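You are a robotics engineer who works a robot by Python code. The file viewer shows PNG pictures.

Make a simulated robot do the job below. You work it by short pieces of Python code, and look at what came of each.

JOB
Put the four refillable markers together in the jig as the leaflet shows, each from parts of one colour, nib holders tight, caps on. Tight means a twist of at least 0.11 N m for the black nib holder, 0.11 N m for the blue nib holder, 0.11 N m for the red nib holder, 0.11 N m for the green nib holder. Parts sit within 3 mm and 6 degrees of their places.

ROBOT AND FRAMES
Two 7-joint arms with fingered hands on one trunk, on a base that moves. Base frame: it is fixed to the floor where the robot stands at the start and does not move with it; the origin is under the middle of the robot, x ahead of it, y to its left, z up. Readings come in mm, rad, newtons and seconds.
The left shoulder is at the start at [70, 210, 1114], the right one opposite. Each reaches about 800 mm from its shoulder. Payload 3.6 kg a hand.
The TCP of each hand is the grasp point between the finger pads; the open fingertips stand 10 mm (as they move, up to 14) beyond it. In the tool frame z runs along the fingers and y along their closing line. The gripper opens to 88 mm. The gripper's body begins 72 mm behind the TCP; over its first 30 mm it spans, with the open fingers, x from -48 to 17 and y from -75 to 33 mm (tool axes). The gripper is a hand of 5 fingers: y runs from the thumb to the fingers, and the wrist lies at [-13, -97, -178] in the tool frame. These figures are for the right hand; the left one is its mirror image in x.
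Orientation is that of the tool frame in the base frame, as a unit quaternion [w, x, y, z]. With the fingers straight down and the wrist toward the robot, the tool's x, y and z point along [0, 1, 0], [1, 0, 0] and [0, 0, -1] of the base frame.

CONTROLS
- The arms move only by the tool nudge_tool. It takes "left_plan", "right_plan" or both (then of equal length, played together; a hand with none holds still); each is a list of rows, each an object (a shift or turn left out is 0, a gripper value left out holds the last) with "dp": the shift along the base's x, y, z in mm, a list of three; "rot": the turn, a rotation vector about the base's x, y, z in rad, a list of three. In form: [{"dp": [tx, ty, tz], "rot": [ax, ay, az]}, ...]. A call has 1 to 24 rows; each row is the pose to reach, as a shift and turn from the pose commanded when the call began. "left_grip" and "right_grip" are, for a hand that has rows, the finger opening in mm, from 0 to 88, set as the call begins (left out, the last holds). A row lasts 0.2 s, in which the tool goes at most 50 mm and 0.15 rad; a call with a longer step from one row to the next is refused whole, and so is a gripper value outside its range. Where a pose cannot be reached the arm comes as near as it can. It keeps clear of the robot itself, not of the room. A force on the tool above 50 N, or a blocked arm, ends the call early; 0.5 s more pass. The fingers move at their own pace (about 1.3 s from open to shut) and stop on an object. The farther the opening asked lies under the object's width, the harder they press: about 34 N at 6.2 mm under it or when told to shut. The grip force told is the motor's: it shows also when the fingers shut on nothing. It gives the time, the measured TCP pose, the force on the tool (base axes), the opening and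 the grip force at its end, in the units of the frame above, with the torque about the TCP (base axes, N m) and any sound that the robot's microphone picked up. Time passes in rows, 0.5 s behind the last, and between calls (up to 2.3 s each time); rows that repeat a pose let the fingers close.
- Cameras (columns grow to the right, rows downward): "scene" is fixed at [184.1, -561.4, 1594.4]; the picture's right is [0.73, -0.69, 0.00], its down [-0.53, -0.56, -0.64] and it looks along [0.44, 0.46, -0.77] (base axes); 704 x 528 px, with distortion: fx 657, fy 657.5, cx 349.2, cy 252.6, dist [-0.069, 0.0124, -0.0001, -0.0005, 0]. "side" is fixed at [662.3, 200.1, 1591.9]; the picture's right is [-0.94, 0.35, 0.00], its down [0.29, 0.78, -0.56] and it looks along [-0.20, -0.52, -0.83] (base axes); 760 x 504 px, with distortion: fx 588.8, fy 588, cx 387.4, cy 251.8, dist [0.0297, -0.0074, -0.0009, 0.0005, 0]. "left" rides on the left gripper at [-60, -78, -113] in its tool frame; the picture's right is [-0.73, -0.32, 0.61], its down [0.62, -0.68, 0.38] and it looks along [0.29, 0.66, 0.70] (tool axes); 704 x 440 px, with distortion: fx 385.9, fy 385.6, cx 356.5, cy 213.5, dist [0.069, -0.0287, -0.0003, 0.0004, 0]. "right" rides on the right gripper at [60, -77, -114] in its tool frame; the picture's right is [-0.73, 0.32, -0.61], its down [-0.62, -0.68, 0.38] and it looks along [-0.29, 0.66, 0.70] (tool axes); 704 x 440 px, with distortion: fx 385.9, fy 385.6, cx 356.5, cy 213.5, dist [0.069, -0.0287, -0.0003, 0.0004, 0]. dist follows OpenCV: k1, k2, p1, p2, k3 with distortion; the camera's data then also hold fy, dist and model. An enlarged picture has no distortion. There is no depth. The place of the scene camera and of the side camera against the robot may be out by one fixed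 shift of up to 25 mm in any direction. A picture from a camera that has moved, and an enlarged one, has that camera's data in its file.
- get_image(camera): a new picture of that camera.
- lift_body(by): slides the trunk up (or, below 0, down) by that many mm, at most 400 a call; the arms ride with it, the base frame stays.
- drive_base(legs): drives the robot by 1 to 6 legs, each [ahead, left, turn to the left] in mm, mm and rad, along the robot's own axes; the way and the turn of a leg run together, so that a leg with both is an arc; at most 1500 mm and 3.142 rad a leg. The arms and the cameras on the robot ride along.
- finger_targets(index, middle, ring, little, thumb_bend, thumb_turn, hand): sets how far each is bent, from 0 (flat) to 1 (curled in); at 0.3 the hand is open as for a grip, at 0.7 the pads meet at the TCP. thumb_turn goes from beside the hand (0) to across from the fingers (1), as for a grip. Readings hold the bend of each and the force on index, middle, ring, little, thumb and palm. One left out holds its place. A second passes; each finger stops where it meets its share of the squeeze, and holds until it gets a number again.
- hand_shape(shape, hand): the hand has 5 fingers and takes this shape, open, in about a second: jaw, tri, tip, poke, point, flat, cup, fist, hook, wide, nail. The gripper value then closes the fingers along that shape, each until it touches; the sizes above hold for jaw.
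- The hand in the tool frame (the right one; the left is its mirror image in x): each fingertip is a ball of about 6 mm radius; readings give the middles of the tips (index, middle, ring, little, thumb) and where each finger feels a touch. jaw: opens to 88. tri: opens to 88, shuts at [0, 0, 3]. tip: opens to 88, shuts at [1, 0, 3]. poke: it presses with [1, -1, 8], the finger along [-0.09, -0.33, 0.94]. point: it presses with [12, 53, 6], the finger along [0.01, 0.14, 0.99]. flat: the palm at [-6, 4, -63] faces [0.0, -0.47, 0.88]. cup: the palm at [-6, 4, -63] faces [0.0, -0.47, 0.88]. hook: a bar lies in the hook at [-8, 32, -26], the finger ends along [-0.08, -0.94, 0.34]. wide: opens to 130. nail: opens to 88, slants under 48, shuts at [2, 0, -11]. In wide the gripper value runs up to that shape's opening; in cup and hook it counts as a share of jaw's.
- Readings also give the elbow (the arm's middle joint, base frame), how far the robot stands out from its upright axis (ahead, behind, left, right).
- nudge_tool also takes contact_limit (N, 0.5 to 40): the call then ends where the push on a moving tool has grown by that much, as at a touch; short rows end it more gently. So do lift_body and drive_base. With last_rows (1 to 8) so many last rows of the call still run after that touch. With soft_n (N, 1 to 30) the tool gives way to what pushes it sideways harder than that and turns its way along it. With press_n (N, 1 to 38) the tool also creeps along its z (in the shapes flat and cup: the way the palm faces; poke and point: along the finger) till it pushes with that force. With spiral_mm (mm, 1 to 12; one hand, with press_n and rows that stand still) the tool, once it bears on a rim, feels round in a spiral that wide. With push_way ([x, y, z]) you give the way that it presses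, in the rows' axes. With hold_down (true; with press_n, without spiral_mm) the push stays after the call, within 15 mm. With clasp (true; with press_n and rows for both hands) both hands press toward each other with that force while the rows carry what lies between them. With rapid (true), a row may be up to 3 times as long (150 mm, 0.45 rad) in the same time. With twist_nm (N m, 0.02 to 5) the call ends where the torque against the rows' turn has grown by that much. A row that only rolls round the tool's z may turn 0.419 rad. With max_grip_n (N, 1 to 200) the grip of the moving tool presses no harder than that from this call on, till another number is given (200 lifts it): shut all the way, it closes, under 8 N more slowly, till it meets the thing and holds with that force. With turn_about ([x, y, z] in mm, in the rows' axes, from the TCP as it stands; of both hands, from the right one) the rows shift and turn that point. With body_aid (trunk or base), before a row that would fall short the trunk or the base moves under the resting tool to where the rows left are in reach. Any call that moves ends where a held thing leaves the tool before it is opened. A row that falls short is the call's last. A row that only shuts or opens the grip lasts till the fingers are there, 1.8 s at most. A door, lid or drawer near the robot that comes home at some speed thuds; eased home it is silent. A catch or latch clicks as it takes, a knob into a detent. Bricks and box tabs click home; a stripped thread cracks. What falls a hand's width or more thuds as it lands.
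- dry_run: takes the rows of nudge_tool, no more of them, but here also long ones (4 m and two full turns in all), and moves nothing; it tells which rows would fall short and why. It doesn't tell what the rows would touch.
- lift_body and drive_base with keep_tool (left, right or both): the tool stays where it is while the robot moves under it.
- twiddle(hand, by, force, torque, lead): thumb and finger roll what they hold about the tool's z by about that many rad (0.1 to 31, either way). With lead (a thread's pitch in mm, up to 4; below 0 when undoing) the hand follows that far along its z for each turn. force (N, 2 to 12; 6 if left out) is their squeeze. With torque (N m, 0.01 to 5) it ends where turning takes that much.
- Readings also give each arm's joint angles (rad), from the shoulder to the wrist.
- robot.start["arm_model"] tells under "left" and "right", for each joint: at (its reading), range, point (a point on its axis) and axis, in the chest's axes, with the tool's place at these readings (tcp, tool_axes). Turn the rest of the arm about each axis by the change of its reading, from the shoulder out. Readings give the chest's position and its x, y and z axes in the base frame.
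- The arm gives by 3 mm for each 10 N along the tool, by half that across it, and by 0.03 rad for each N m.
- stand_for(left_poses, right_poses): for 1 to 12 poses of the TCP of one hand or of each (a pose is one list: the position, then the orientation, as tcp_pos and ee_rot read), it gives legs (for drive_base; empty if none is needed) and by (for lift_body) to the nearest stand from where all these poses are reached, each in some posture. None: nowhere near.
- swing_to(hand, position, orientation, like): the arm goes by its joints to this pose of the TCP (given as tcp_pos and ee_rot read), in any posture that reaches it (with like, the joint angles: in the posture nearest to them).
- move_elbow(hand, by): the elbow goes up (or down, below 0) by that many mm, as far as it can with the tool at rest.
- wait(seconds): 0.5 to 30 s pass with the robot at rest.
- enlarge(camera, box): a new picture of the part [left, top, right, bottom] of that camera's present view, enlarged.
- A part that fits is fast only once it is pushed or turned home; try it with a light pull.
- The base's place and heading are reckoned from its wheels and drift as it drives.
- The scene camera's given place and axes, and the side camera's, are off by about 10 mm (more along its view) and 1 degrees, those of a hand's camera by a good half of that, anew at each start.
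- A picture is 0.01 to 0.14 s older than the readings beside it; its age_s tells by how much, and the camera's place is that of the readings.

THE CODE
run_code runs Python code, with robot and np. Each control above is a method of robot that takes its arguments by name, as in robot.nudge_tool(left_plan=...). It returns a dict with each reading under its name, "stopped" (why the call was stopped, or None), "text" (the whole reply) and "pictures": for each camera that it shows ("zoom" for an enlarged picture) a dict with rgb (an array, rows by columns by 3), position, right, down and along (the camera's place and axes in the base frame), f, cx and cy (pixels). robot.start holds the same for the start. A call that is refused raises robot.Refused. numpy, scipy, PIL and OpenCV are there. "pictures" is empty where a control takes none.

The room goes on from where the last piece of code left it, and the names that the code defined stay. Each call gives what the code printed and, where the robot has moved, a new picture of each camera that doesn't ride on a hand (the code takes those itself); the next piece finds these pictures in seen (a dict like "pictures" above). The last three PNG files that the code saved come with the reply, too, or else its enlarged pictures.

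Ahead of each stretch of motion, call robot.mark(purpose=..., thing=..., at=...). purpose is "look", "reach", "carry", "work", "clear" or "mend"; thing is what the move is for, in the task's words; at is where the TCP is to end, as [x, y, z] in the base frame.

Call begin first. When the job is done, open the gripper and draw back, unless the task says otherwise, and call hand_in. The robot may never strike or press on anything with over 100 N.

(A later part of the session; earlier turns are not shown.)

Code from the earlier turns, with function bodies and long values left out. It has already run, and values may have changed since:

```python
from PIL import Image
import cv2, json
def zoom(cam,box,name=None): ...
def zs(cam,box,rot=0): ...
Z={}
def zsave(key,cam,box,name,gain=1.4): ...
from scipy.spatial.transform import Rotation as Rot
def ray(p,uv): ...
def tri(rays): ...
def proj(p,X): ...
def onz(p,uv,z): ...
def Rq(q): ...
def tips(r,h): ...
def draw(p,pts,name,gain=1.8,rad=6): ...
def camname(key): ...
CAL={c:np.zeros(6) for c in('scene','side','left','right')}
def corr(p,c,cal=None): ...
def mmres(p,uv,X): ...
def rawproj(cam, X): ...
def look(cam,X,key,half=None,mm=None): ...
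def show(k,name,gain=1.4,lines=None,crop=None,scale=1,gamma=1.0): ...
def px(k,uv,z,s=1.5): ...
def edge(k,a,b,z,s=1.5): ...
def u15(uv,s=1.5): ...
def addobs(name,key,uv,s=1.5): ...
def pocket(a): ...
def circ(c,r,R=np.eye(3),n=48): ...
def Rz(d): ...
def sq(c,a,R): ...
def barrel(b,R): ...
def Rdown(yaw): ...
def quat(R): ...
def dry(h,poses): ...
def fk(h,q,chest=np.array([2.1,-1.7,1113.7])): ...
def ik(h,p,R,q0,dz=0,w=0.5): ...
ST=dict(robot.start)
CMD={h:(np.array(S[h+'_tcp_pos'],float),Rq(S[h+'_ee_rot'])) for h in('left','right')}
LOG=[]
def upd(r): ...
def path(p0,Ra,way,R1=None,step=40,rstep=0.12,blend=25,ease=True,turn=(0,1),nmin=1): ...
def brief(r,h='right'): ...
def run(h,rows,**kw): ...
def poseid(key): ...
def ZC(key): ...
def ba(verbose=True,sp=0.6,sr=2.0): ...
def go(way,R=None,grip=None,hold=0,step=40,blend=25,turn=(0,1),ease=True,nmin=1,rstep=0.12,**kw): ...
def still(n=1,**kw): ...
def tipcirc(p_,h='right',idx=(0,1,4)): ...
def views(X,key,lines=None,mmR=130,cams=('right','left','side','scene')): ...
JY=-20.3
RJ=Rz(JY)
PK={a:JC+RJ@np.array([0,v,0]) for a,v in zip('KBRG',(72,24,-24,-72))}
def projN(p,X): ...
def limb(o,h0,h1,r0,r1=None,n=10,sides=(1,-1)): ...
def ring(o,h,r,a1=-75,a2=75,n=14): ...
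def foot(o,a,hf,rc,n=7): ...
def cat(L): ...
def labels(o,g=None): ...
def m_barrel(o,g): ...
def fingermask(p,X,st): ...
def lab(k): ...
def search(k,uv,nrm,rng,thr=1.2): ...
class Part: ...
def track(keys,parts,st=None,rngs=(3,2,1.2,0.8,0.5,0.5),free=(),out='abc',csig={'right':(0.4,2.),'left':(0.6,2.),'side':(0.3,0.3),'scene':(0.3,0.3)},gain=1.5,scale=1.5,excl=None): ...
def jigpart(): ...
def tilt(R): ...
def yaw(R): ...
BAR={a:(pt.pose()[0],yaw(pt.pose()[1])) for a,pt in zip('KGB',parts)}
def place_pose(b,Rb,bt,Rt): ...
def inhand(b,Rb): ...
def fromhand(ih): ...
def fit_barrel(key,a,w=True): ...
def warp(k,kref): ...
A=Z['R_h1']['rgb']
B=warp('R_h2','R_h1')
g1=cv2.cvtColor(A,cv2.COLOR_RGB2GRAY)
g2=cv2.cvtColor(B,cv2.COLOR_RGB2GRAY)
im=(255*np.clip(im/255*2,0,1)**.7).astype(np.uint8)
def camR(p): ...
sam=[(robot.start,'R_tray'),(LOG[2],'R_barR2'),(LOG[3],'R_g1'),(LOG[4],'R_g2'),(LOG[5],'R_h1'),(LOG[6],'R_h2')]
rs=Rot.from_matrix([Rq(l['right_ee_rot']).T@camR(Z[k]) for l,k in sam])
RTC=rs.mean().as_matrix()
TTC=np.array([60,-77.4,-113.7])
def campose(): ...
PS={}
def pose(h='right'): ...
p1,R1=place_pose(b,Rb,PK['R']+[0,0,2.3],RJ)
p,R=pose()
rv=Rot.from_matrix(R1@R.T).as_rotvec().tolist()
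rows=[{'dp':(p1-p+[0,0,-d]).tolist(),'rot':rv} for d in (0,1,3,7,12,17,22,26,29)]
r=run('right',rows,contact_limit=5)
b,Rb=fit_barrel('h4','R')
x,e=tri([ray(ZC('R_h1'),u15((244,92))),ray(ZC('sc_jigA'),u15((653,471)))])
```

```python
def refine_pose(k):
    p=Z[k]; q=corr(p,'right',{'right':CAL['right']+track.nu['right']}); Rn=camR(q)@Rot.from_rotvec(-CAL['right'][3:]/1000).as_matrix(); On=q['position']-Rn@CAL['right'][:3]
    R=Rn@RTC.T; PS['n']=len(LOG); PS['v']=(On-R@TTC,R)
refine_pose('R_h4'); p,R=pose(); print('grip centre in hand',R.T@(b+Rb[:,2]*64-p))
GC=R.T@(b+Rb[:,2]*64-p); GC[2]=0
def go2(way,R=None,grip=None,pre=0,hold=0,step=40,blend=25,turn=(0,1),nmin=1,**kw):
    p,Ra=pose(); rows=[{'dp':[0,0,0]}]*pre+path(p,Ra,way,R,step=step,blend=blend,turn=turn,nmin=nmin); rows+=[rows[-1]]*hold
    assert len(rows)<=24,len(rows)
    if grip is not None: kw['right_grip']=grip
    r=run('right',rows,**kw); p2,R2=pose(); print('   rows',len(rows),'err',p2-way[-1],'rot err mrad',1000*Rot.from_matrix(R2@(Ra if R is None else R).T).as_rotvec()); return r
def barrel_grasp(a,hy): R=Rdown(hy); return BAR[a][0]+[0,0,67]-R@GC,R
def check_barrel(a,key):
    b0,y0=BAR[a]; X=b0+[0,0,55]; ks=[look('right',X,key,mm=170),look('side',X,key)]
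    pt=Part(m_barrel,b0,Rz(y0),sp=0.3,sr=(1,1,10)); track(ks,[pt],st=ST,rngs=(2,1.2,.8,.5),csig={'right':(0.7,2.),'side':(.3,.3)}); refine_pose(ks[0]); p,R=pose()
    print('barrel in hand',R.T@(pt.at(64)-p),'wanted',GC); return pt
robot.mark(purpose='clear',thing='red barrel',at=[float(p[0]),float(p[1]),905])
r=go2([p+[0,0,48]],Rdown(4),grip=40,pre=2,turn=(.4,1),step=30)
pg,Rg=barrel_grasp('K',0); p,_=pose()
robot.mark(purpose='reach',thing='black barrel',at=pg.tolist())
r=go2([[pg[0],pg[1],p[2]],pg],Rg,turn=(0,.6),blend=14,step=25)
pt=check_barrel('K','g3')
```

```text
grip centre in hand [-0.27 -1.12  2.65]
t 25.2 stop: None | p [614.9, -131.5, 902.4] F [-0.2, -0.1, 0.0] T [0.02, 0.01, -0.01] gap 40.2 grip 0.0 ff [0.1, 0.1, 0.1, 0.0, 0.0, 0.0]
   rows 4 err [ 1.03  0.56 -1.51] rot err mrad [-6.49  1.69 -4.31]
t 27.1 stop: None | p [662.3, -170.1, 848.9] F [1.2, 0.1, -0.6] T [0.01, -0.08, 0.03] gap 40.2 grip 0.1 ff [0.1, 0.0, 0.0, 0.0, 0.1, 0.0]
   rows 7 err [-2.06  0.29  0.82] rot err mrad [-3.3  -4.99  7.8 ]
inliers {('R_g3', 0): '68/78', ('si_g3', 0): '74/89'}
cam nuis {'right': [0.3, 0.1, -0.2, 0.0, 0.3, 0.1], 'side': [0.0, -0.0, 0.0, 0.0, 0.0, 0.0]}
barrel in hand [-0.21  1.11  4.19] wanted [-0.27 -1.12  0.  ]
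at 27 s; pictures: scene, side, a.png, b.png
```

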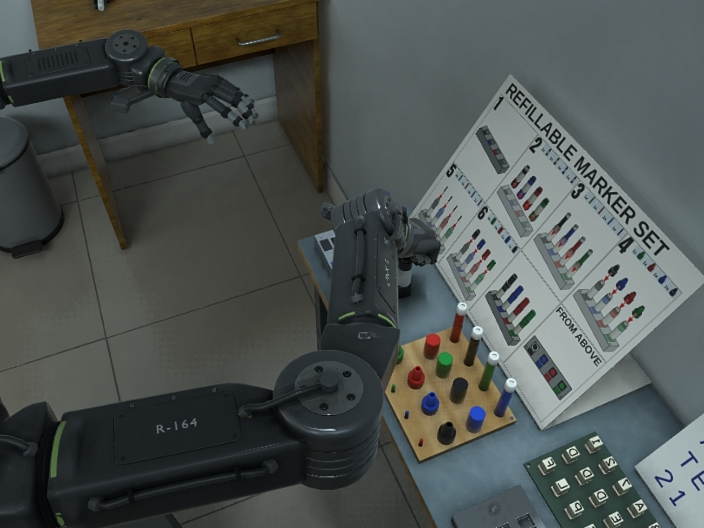

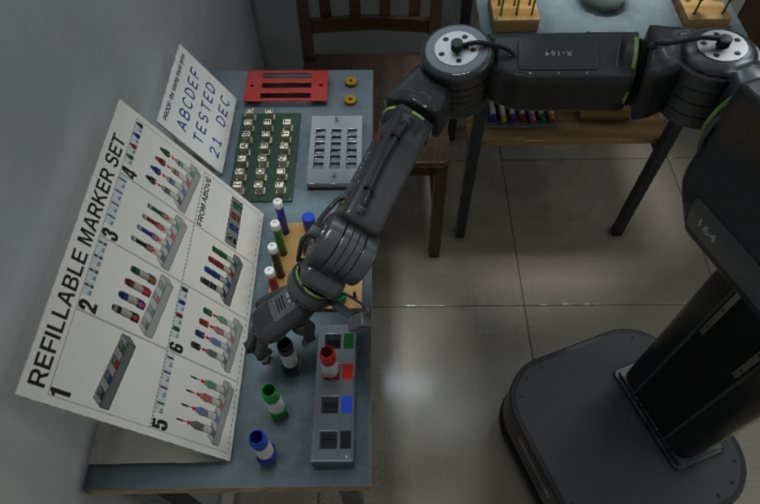

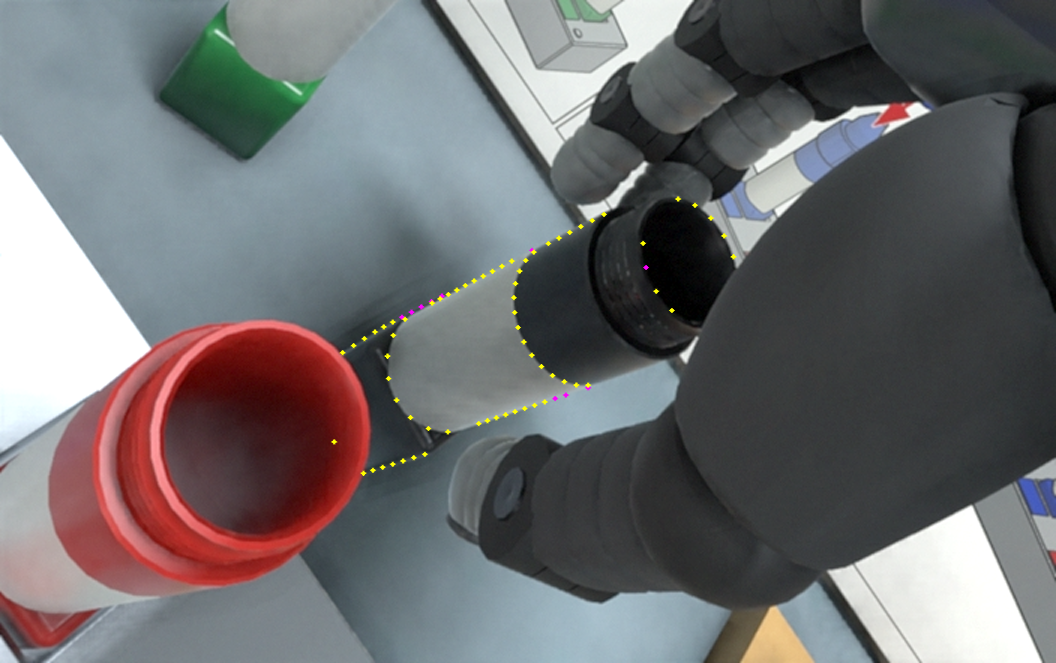

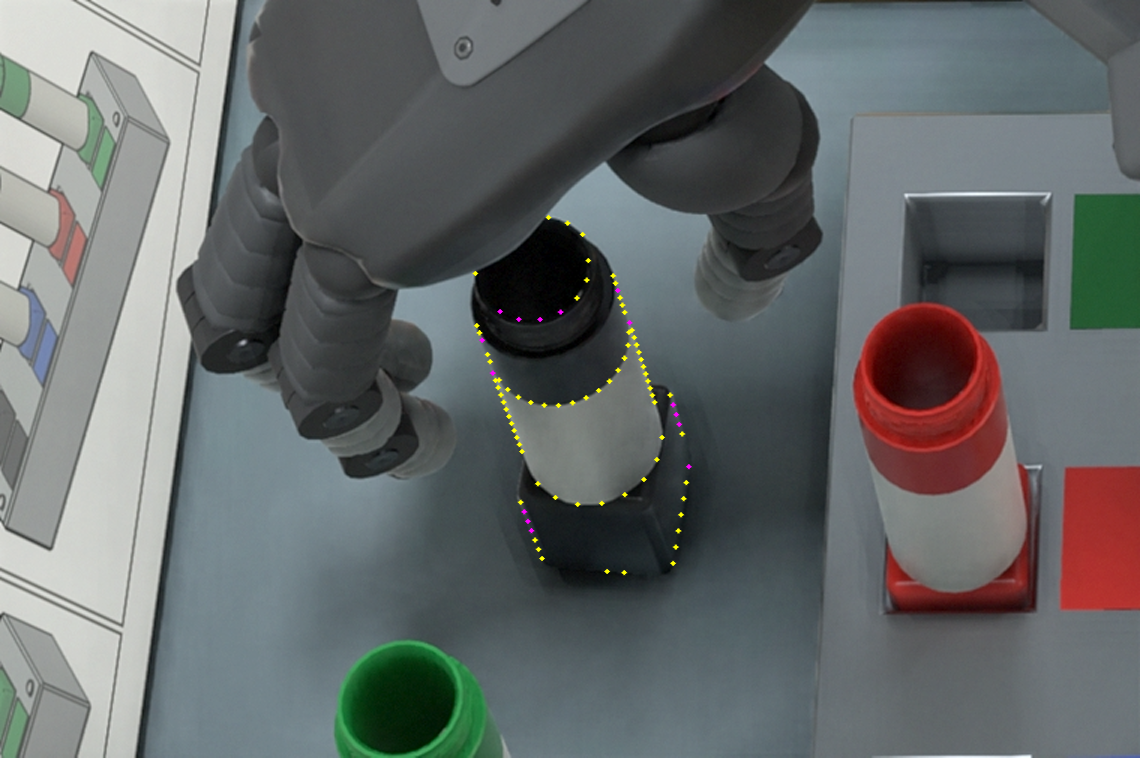

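```python
CMD['right']=(CMD['right'][0]+[-0.46,1.27,0],CMD['right'][1])
def run(h,rows,**kw):
    r=upd(robot.nudge_tool(**{h+'_plan':rows},**kw)); p,R=CMD[h]; last=rows[-1]
    pe=p+np.array(last.get('dp',[0,0,0])); Re=Rot.from_rotvec(last.get('rot',[0,0,0])).as_matrix()@R
    if r['stopped'] is not None or 'press_n' in kw: pe[2]=(pose()[0][2]+r[h+'_tcp_pos'][2])/2-0.3*(r.get(h+'_mean force') or r[h+'_force'])[2]
    CMD[h]=(pe,Re); brief(r,h); LOG[-1]['cmd']=CMD[h]; return r
BI=[np.zeros(3),np.zeros(3)]; BH=[]
def learn(w=0.5):
    p,R=pose(); e=p-CMD['right'][0]; er=Rot.from_matrix(R@CMD['right'][1].T).as_rotvec(); BH.append((p,e,er))
    BI[0]+=w*(e-BI[0]); BI[1]+=w*(er-BI[1]); print('   true-cmd',e,er*1000)
def est(): return CMD['right'][0]+BI[0],Rot.from_rotvec(BI[1]).as_matrix()@CMD['right'][1]
def go3(way,R=None,grip=None,pre=0,hold=0,step=40,blend=25,turn=(0,1),nmin=1,**kw):
    p,Ra=est(); rows=[{'dp':[0,0,0]}]*pre+path(p,Ra,way,R,step=step,blend=blend,turn=turn,nmin=nmin); rows+=[rows[-1]]*hold
    assert len(rows)<=24,len(rows)
    if grip is not None: kw['right_grip']=grip
    r=run('right',rows,**kw); p2,R2=pose(); print('   rows',len(rows),'err',p2-way[-1],'rot err mrad',1000*Rot.from_matrix(R2@(Ra if R is None else R).T).as_rotvec()); return r
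learn(1.0); BI[0]*=0.6; BI[1]*=0.6
def close_on(X,gc,force,n=5,dz=0):
    p,R=pose(); d=X-(p+R@gc); d[2]=dz; print('   centring',d)
    return run('right',[{'dp':d.tolist()}]*n,right_grip=0,max_grip_n=force)
r=close_on(pt.at(64),GC,12); print(r['right_fingertips'])
def carry_barrel(a,hy,zt,via=None):
    p,R=est(); Rt=Rdown(hy+JY-BAR[a][1]); tg=PK[a]+[0,0,68+7]-Rt@GC
    robot.mark(purpose='carry',thing=NAME[a]+' barrel',at=[float(tg[0]),float(tg[1]),855.])
    way=[[p[0],p[1],zt]]+([[*via,zt]] if via else [])+[[tg[0],tg[1],zt],tg]
    return go3(way,Rt,blend=22,turn=(0.2,0.85))
NAME=dict(K='black',B='blue',R='red',G='green')
b0,y0=BAR['K']; IH=inhand(b0,Rz(y0))
r=carry_barrel('K',0,966)
IH=(IH[0]+[-1.5,-1,0],Rot.from_rotvec([0.01,-0.03,0]).as_matrix()@IH[1])
b,Rb=fit_barrel('h5','K'); refine_pose('R_h5'); learn()
```

```text
true-cmd [-1.05  0.07 -0.52] [-7.75 -2.13  4.25]
   centring [2.25 0.06 0.  ]
t 28.7 stop: None | p [665.0, -168.7, 850.2] F [0.4, 0.1, -0.6] T [0.0, -0.01, 0.01] gap 12.8 grip 9.1 ff [5.0, 3.7, 0.0, 0.1, 8.5, 0.0]
[[7.4, 9.8, 4.0], [-6.5, 11.9, 2.7], [-20.9, -4.6, -50.1], [-29.8, -7.0, -54.2], [-0.3, -15.8, 3.3]]
t 31.3 stop: None | p [649.3, -42.8, 887.3] F [0.6, 0.0, 0.1] T [0.03, -0.02, -0.02] gap 13.1 grip 12.3 ff [6.9, 6.3, 0.0, 0.1, 11.4, 0.0]
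   rows 10 err [ 0.57 -0.26 -0.09] rot err mrad [-2.43 -1.31  0.01]
inliers {('R_h5', 0): '64/66', ('R_h5', 1): '17/19', ('L_h5', 0): '56/62', ('L_h5', 1): '21/25', ('si_h5', 0): '51/64', ('si_h5', 1): '19/19', ('L_h5w', 0): '65/78', ('L_h5w', 1): '49/64'}
cam nuis {'left': [0.3, -0.7, 0.4, 1.4, 0.5, 1.4], 'right': [0.3, -0.1, -0.1, -0.6, 0.5, -0.4], 'side': [0.2, 0.0, 0.0, -0.0, 0.1, -0.1]}
foot - pocket [-0.36 -4.24  9.07] lean [0.39 2.25] yaw -17.6 | in hand [-3.99 -2.45 65.84] [  2.07   0.63 -57.26]
   true-cmd [-0.03 -0.48 -0.06] [-7.73 -2.72  2.26]
at 31 s; pictures: scene, side, a.png, b.png, c.png
```

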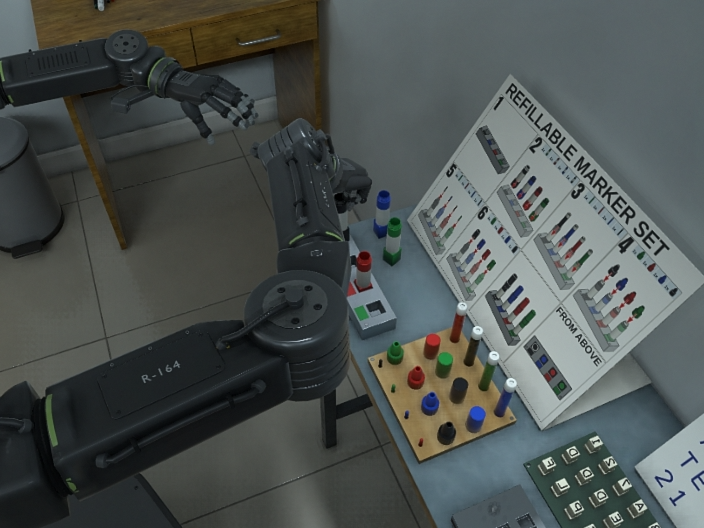

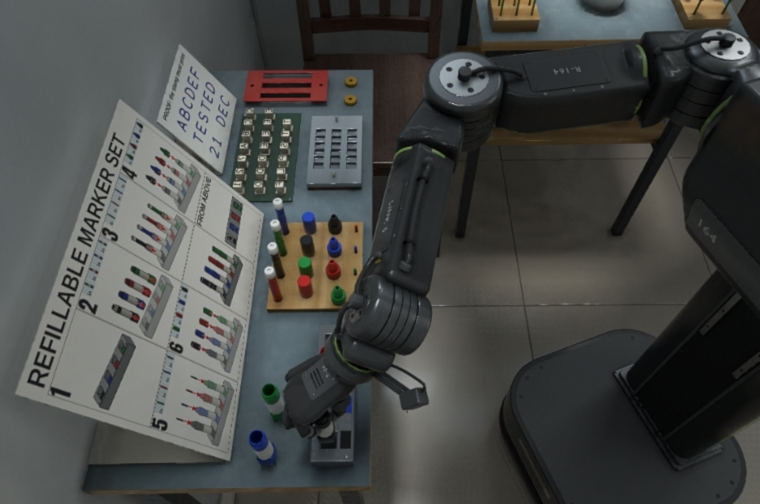

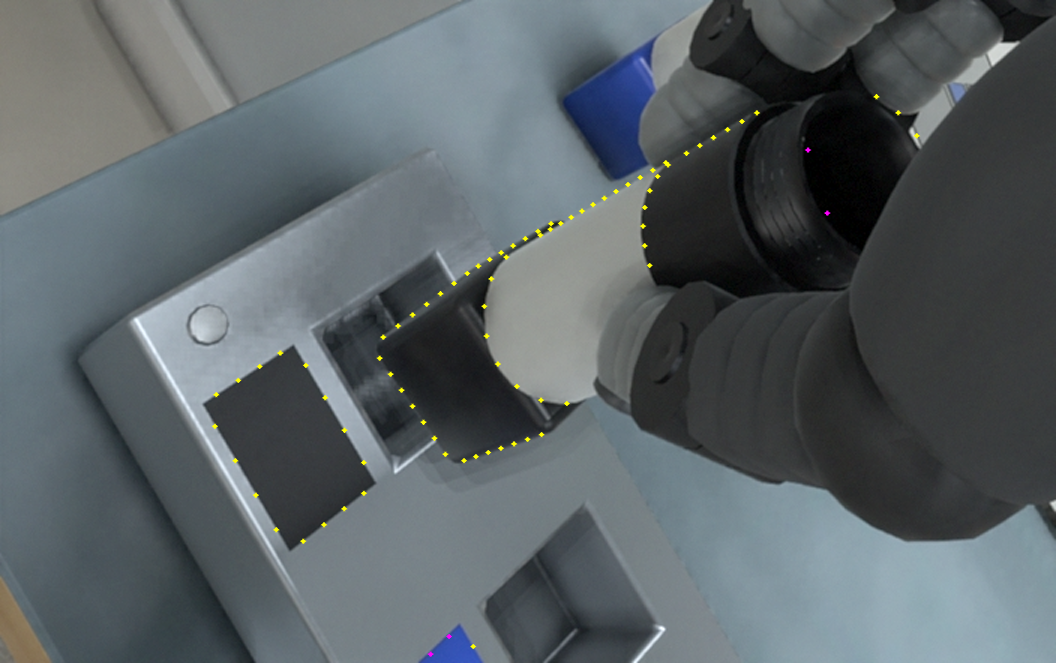

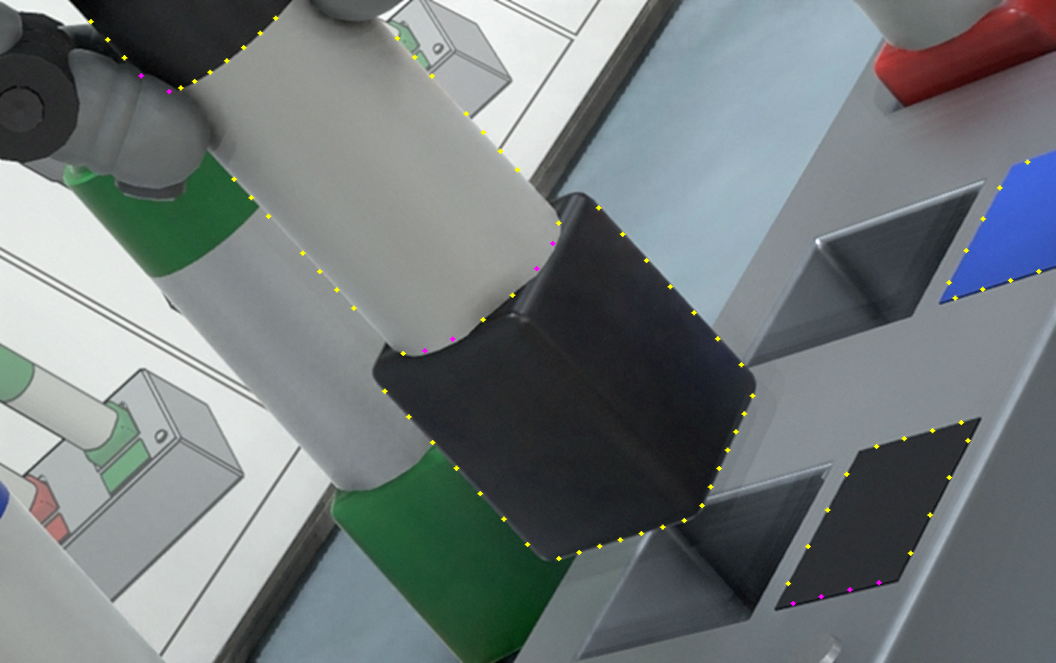

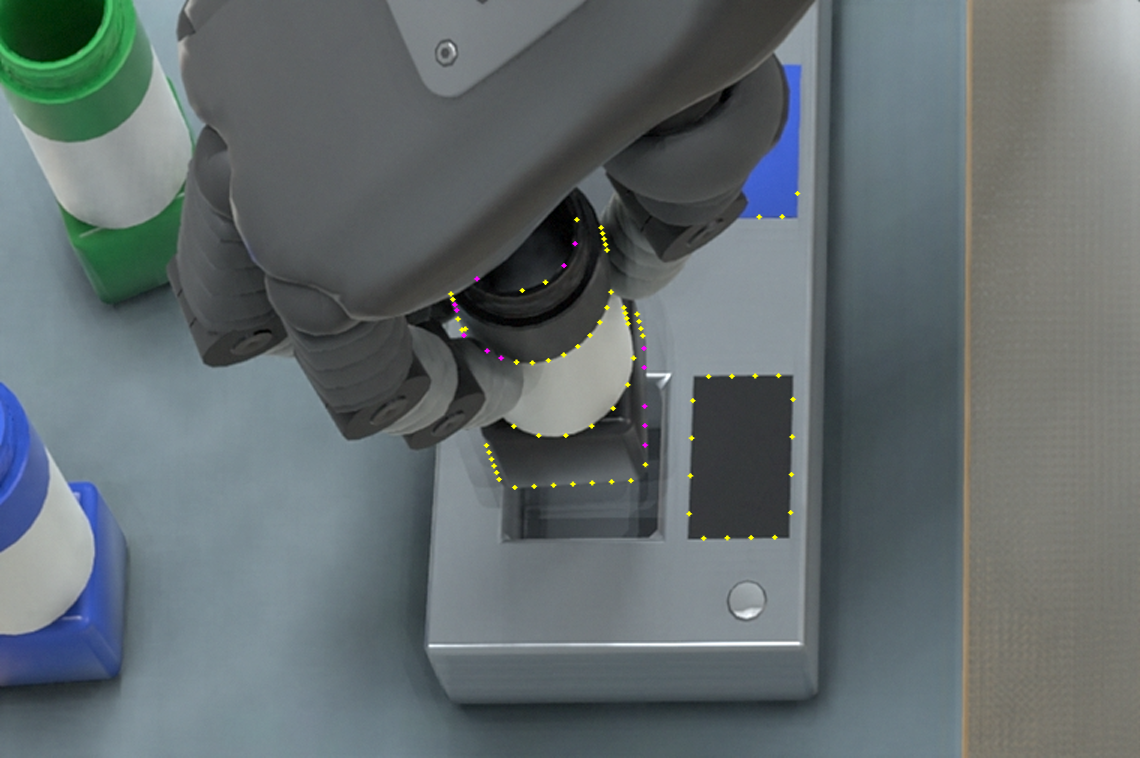

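```python
def insert_barrel(a,b,Rb):
    global IH
    IH=inhand(b,Rb); p1,R1=place_pose(b,Rb,PK[a]+[0,0,3],RJ); p,R=pose(); rv=Rot.from_matrix(R1@R.T).as_rotvec(); d=p1-p
    rows=[{'dp':(d*[.6,.6,.4]).tolist(),'rot':(rv*.6).tolist()},{'dp':(d*[1,1,.8]).tolist(),'rot':rv.tolist()}]+[{'dp':(d+[0,0,-z]).tolist(),'rot':rv.tolist()} for z in (0.5,2.5,6,11,16,21,25,27.5,29.5)]
    return run('right',rows,contact_limit=5)
r=insert_barrel('K',b,Rb)
b,Rb=fit_barrel('h6','K'); refine_pose('R_h6'); learn()
```

```text
t 33.2 stop: stopped in row 7 (right hand): the force on the tool changed by as much as was asked; the commanded pose now lies on the row's line, as far along as the tool got | p [648.7, -42.5, 877.4] F [-0.2, -0.6, 1.6] T [0.0, 0.01, -0.03] gap 13.0 grip 11.9 ff [6.0, 5.6, 0.0, 0.0, 11.8, 0.1]
inliers {('R_h6', 0): '58/68', ('R_h6', 1): '17/17', ('L_h6', 0): '56/63', ('L_h6', 1): '23/27', ('si_h6', 0): '57/69', ('si_h6', 1): '16/16', ('L_h6w', 0): '66/79', ('L_h6w', 1): '47/64'}
cam nuis {'left': [0.2, -0.7, 0.3, 0.9, 0.7, 0.9], 'right': [0.2, 0.3, -0.1, -1.7, 0.0, 0.2], 'side': [0.2, 0.1, -0.0, -0.0, 0.1, -0.1]}
foot - pocket [ 0.    0.3  -1.44] lean [ 0.74 -0.47] yaw -16.5 | in hand [-4.11 -2.82 66.5 ] [  1.63   1.2  -57.26]
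   true-cmd [ 0.08 -0.34  0.08] [-6.66  1.13  4.12]
at 33 s; pictures: scene, side, a.png, b.png, c.png
```

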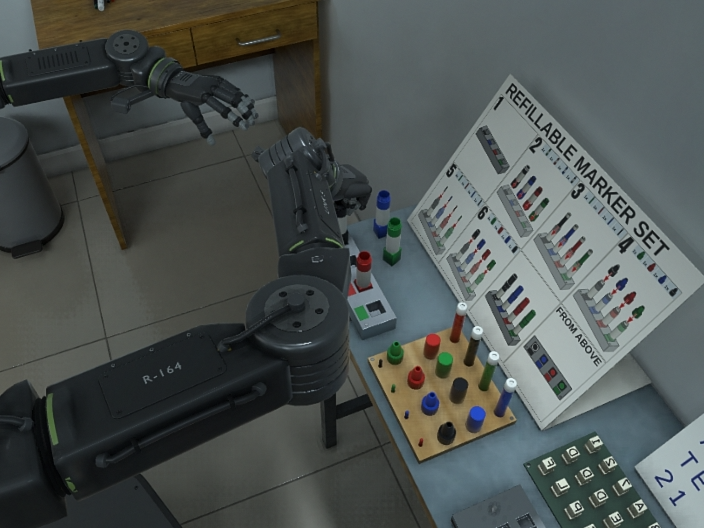

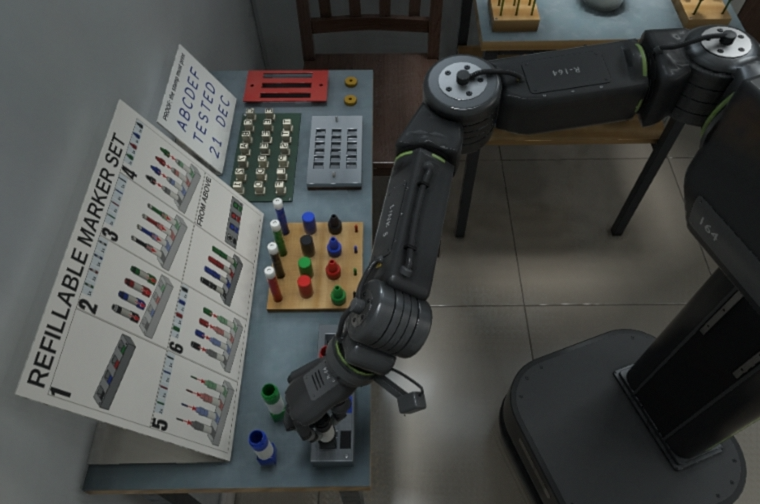

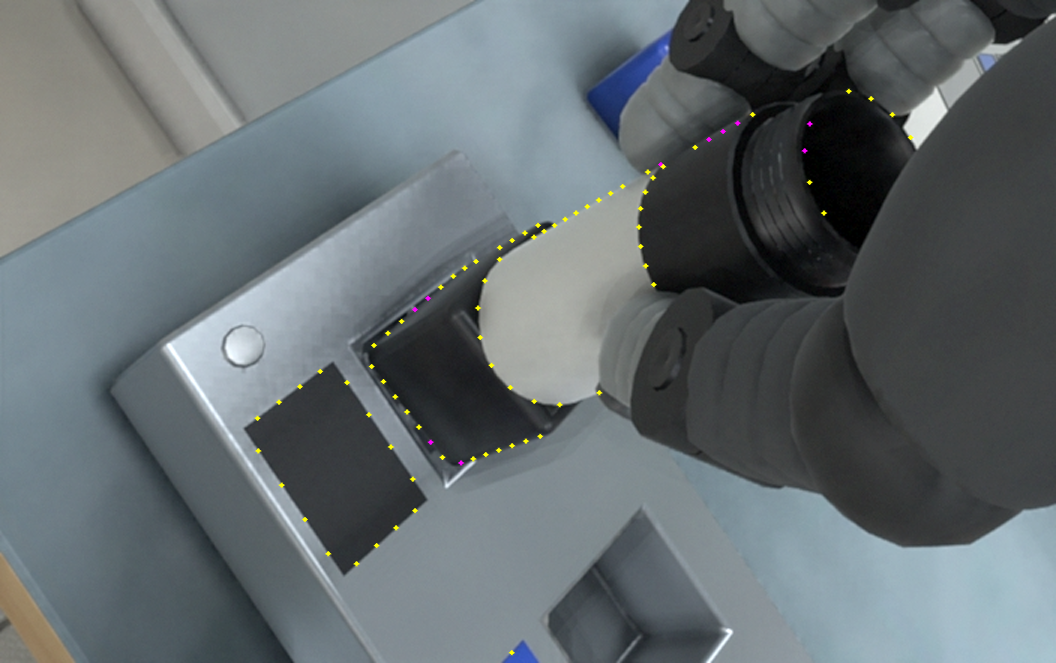

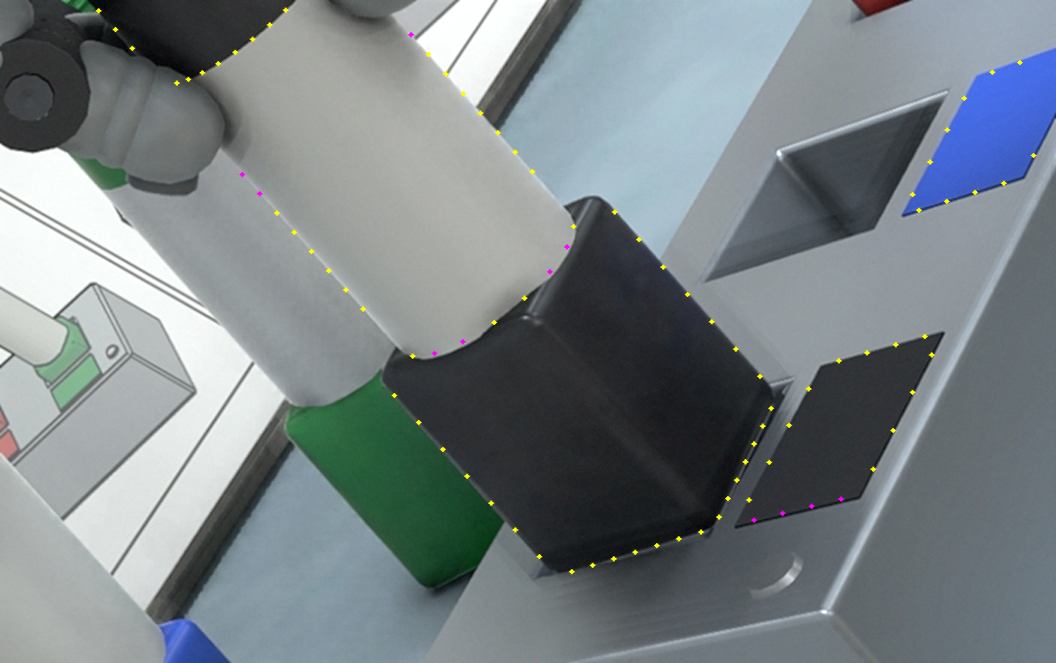

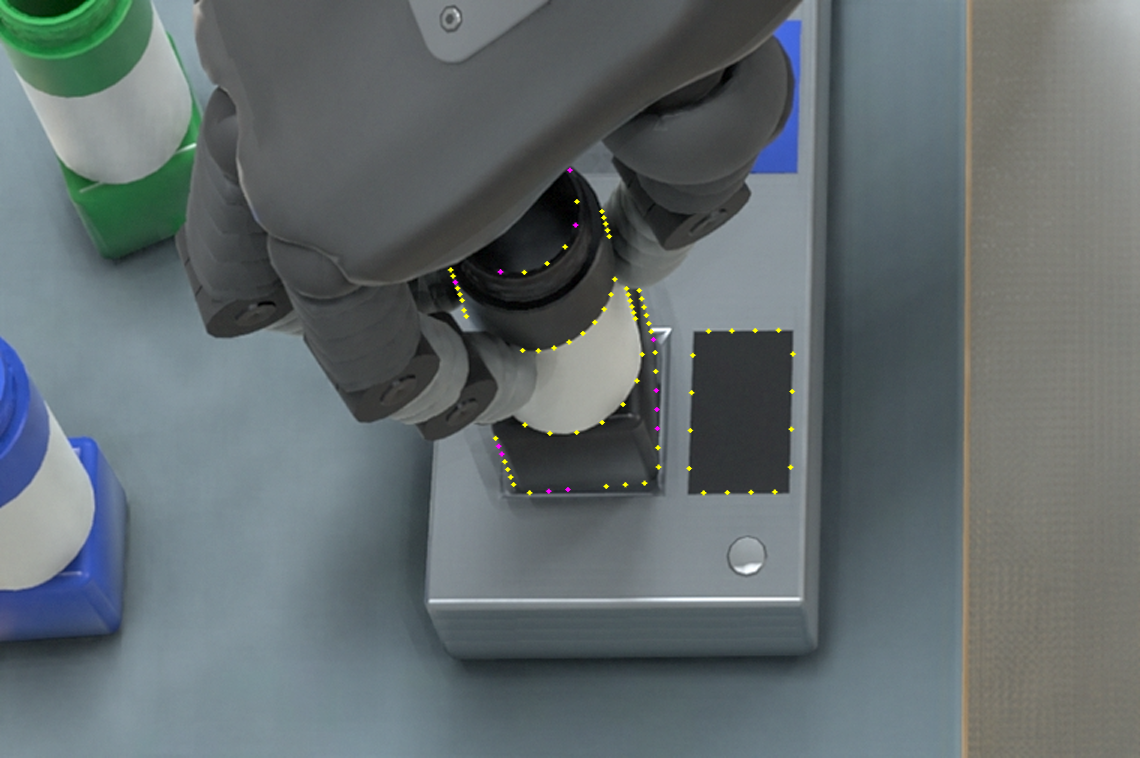

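```python
print(LOG[-2]['right_fingertips'],LOG[-1]['right_fingertips'])
IH=inhand(b,Rb); p1,R1=place_pose(b,Rb,PK['K']+[0,0,-1.0],RJ); p,R=pose(); rv=Rot.from_matrix(R1@R.T).as_rotvec(); d=p1-p; print(d,rv)
rows=[{'dp':(d+[0,0,-z]).tolist(),'rot':rv.tolist()} for z in (0,0,1.5,4,8,13,18,21.5,23.5,25.5)]
r=run('right',rows,contact_limit=5)
b,Rb=fit_barrel('h7','K'); refine_pose('R_h7'); learn()
```

```text
[[6.8, 10.3, 3.9], [-7.4, 12.3, 2.8], [-21.3, -4.4, -54.8], [-31.2, -5.3, -59.5], [-0.3, -16.0, 1.7]] [[8.1, 9.5, 4.7], [-7.4, 12.3, 2.8], [-21.3, -4.4, -54.8], [-31.2, -5.3, -59.5], [-1.5, -14.7, 2.4]]
[-0.74  0.19  0.45] [-0.01 -0.01 -0.07]
t 36.0 stop: stopped in row 10 (right hand): the force on the tool changed by as much as was asked; the commanded pose now lies on the row's line, as far along as the tool got | p [648.4, -39.8, 853.6] F [-0.2, -1.4, 1.0] T [0.01, -0.01, 0.04] gap 13.7 grip 12.5 ff [7.5, 4.9, 0.0, 0.0, 11.8, 0.1]
inliers {('R_h7', 0): '45/50', ('R_h7', 1): '18/18', ('L_h7', 0): '33/37', ('L_h7', 1): '17/21', ('si_h7', 0): '35/44', ('si_h7', 1): '13/13', ('L_h7w', 0): '51/57', ('L_h7w', 1): '45/64'}
cam nuis {'left': [0.2, -0.6, 0.5, 1.1, 0.7, 0.5], 'right': [0.1, 0.4, -0.1, -0.9, -0.3, 0.4], 'side': [0.2, 0.1, -0.0, -0.1, 0.1, -0.1]}
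foot - pocket [  0.32   0.2  -23.69] lean [0.23 0.48] yaw -26.7 | in hand [-4.58 -2.79 66.92] [  2.1    1.41 -57.24]
   true-cmd [0.44 0.51 0.73] [-6.25  1.08 -4.71]
at 36 s; pictures: scene, side, a.png, b.png, c.png
```

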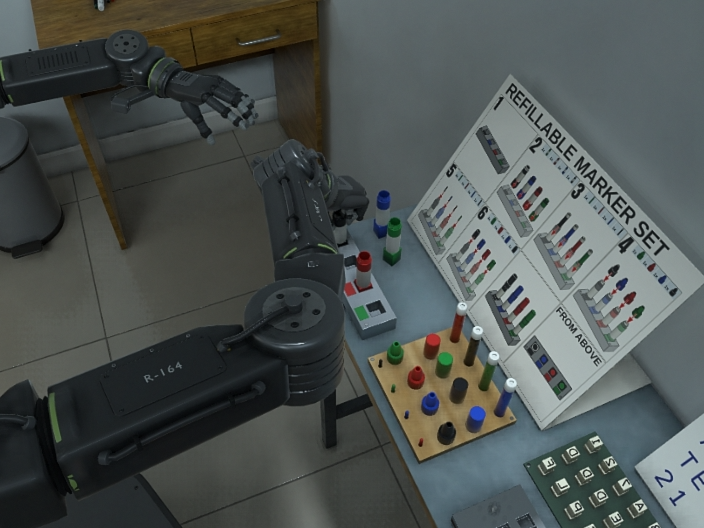

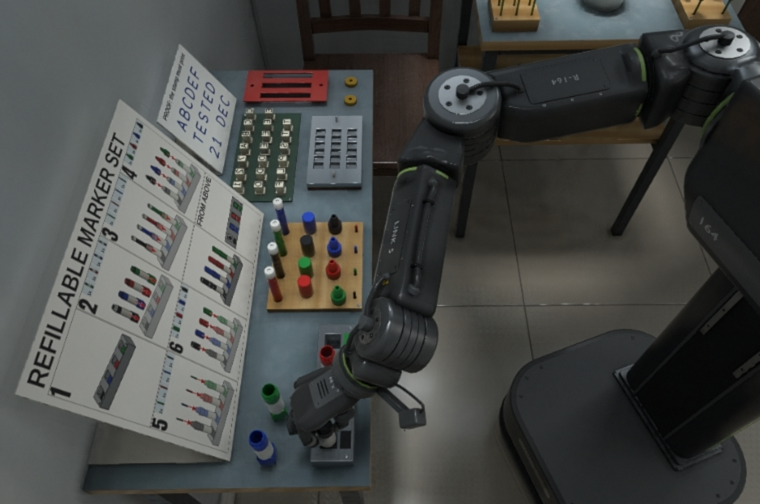

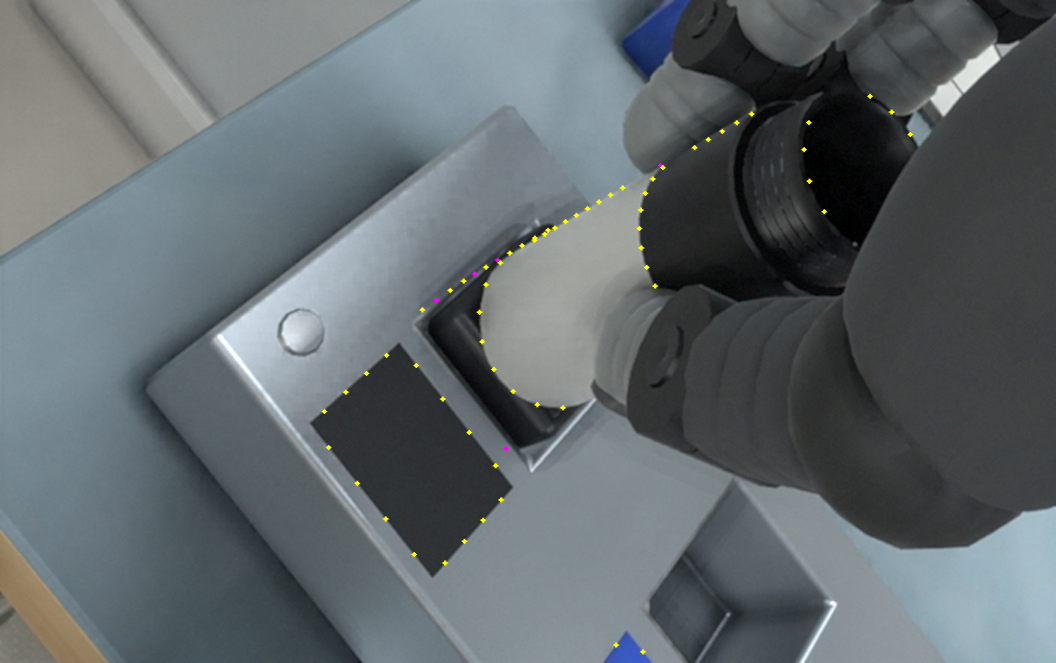

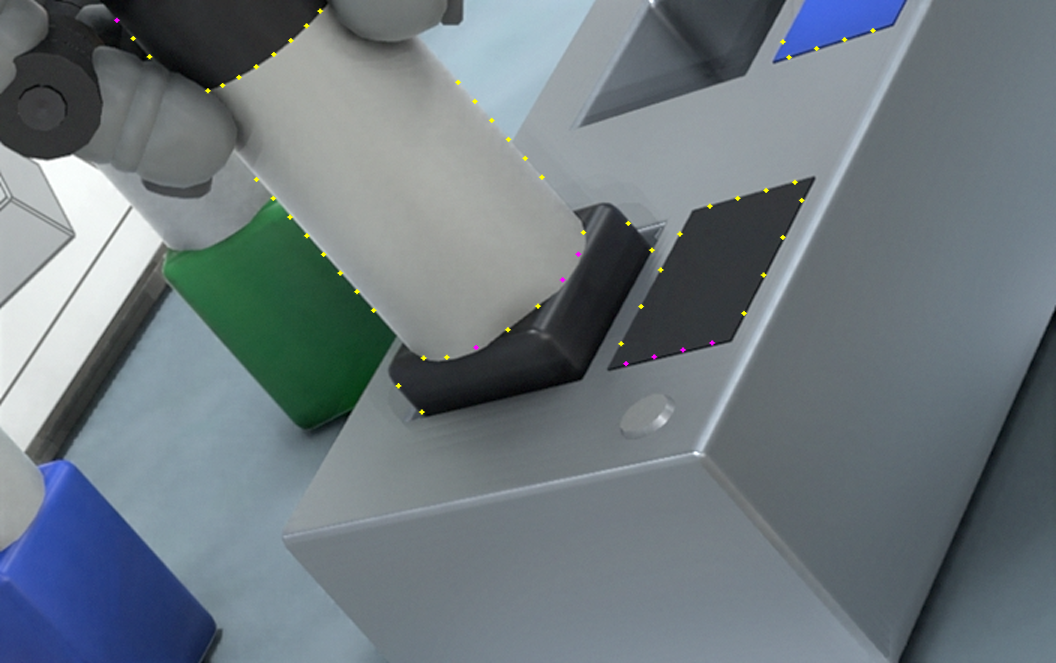

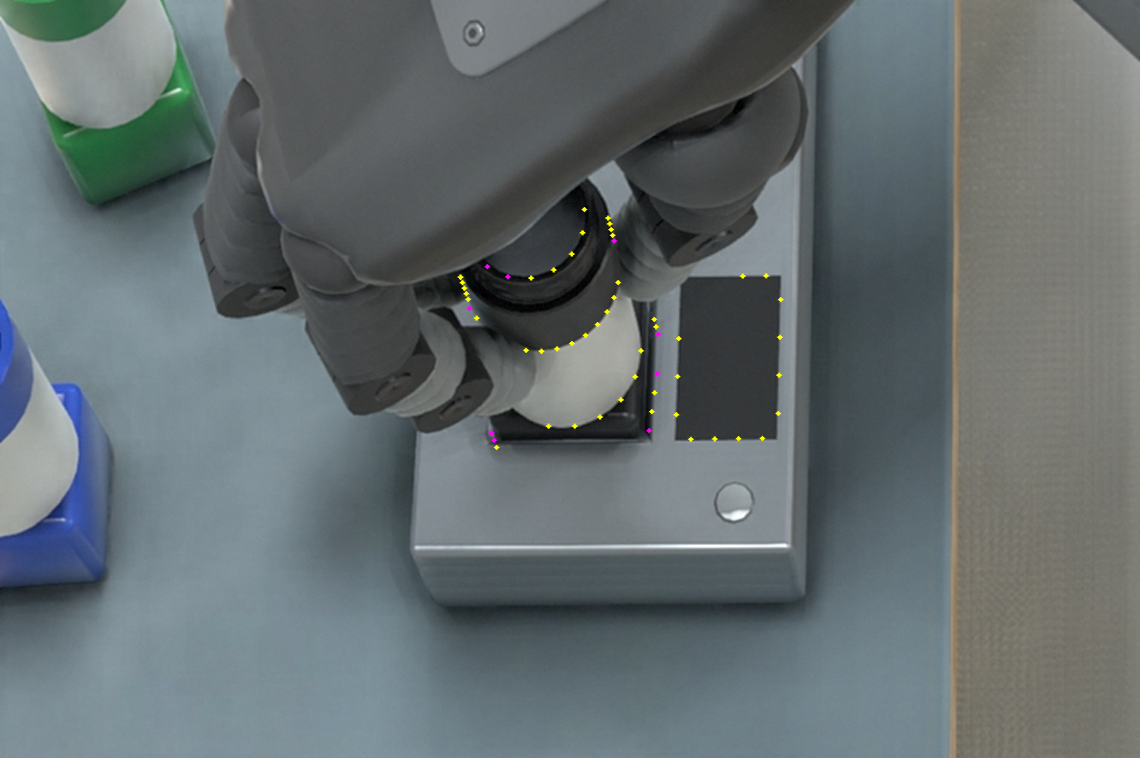

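```python
GC=np.array([-1.2,-1.2,0])
def release(thing,z,R=None,grip=40,pre=2):
    p,Ra=est(); robot.mark(purpose='clear',thing=thing,at=[float(p[0]),float(p[1]),float(z)])
    return go3([[p[0],p[1],z]],R,grip=grip,pre=pre,turn=(.4,1),step=30)
def reach(thing,pg,Rg,z=None,grip=None,blend=14,**kw):
    p,_=est(); z=p[2] if z is None else z; robot.mark(purpose='reach',thing=thing,at=[float(v) for v in pg])
    return go3([[pg[0],pg[1],z],pg],Rg,turn=(0,.65),blend=blend,step=35,grip=grip,**kw)
release('black barrel',903,Rdown(2))
pg,Rg=barrel_grasp('G',15); reach('green barrel',pg,Rg)
pt=check_barrel('G','g4'); learn()
```

```text
t 38.4 stop: None | p [646.4, -41.0, 902.4] F [-0.8, 0.6, 0.2] T [-0.01, -0.01, -0.01] gap 39.7 grip 0.0 ff [0.1, 0.1, 0.0, 0.0, 0.0, 0.1]
   rows 4 err [-1.74 -1.52 -0.96] rot err mrad [ 0.7   4.05 -1.5 ]
t 40.1 stop: None | p [701.3, -110.5, 848.1] F [0.0, -0.4, 0.2] T [-0.03, -0.02, 0.0] gap 40.0 grip 0.1 ff [0.0, 0.1, 0.1, 0.1, 0.0, 0.1]
   rows 6 err [-0.22  0.71 -0.84] rot err mrad [0.14 4.87 0.57]
inliers {('R_g4', 0): '78/79', ('si_g4', 0): '81/94'}
cam nuis {'right': [0.6, 0.7, -0.2, -0.2, 0.5, 0.4], 'side': [0.1, 0.1, -0.0, -0.0, 0.1, -0.0]}
barrel in hand [-1.01 -0.64  2.47] wanted [-1.2 -1.2  0. ]
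   true-cmd [-0.26 -0.11 -0.22] [-6.15  3.4  -0.74]
at 40 s; pictures: scene, side, a.png, b.png
```

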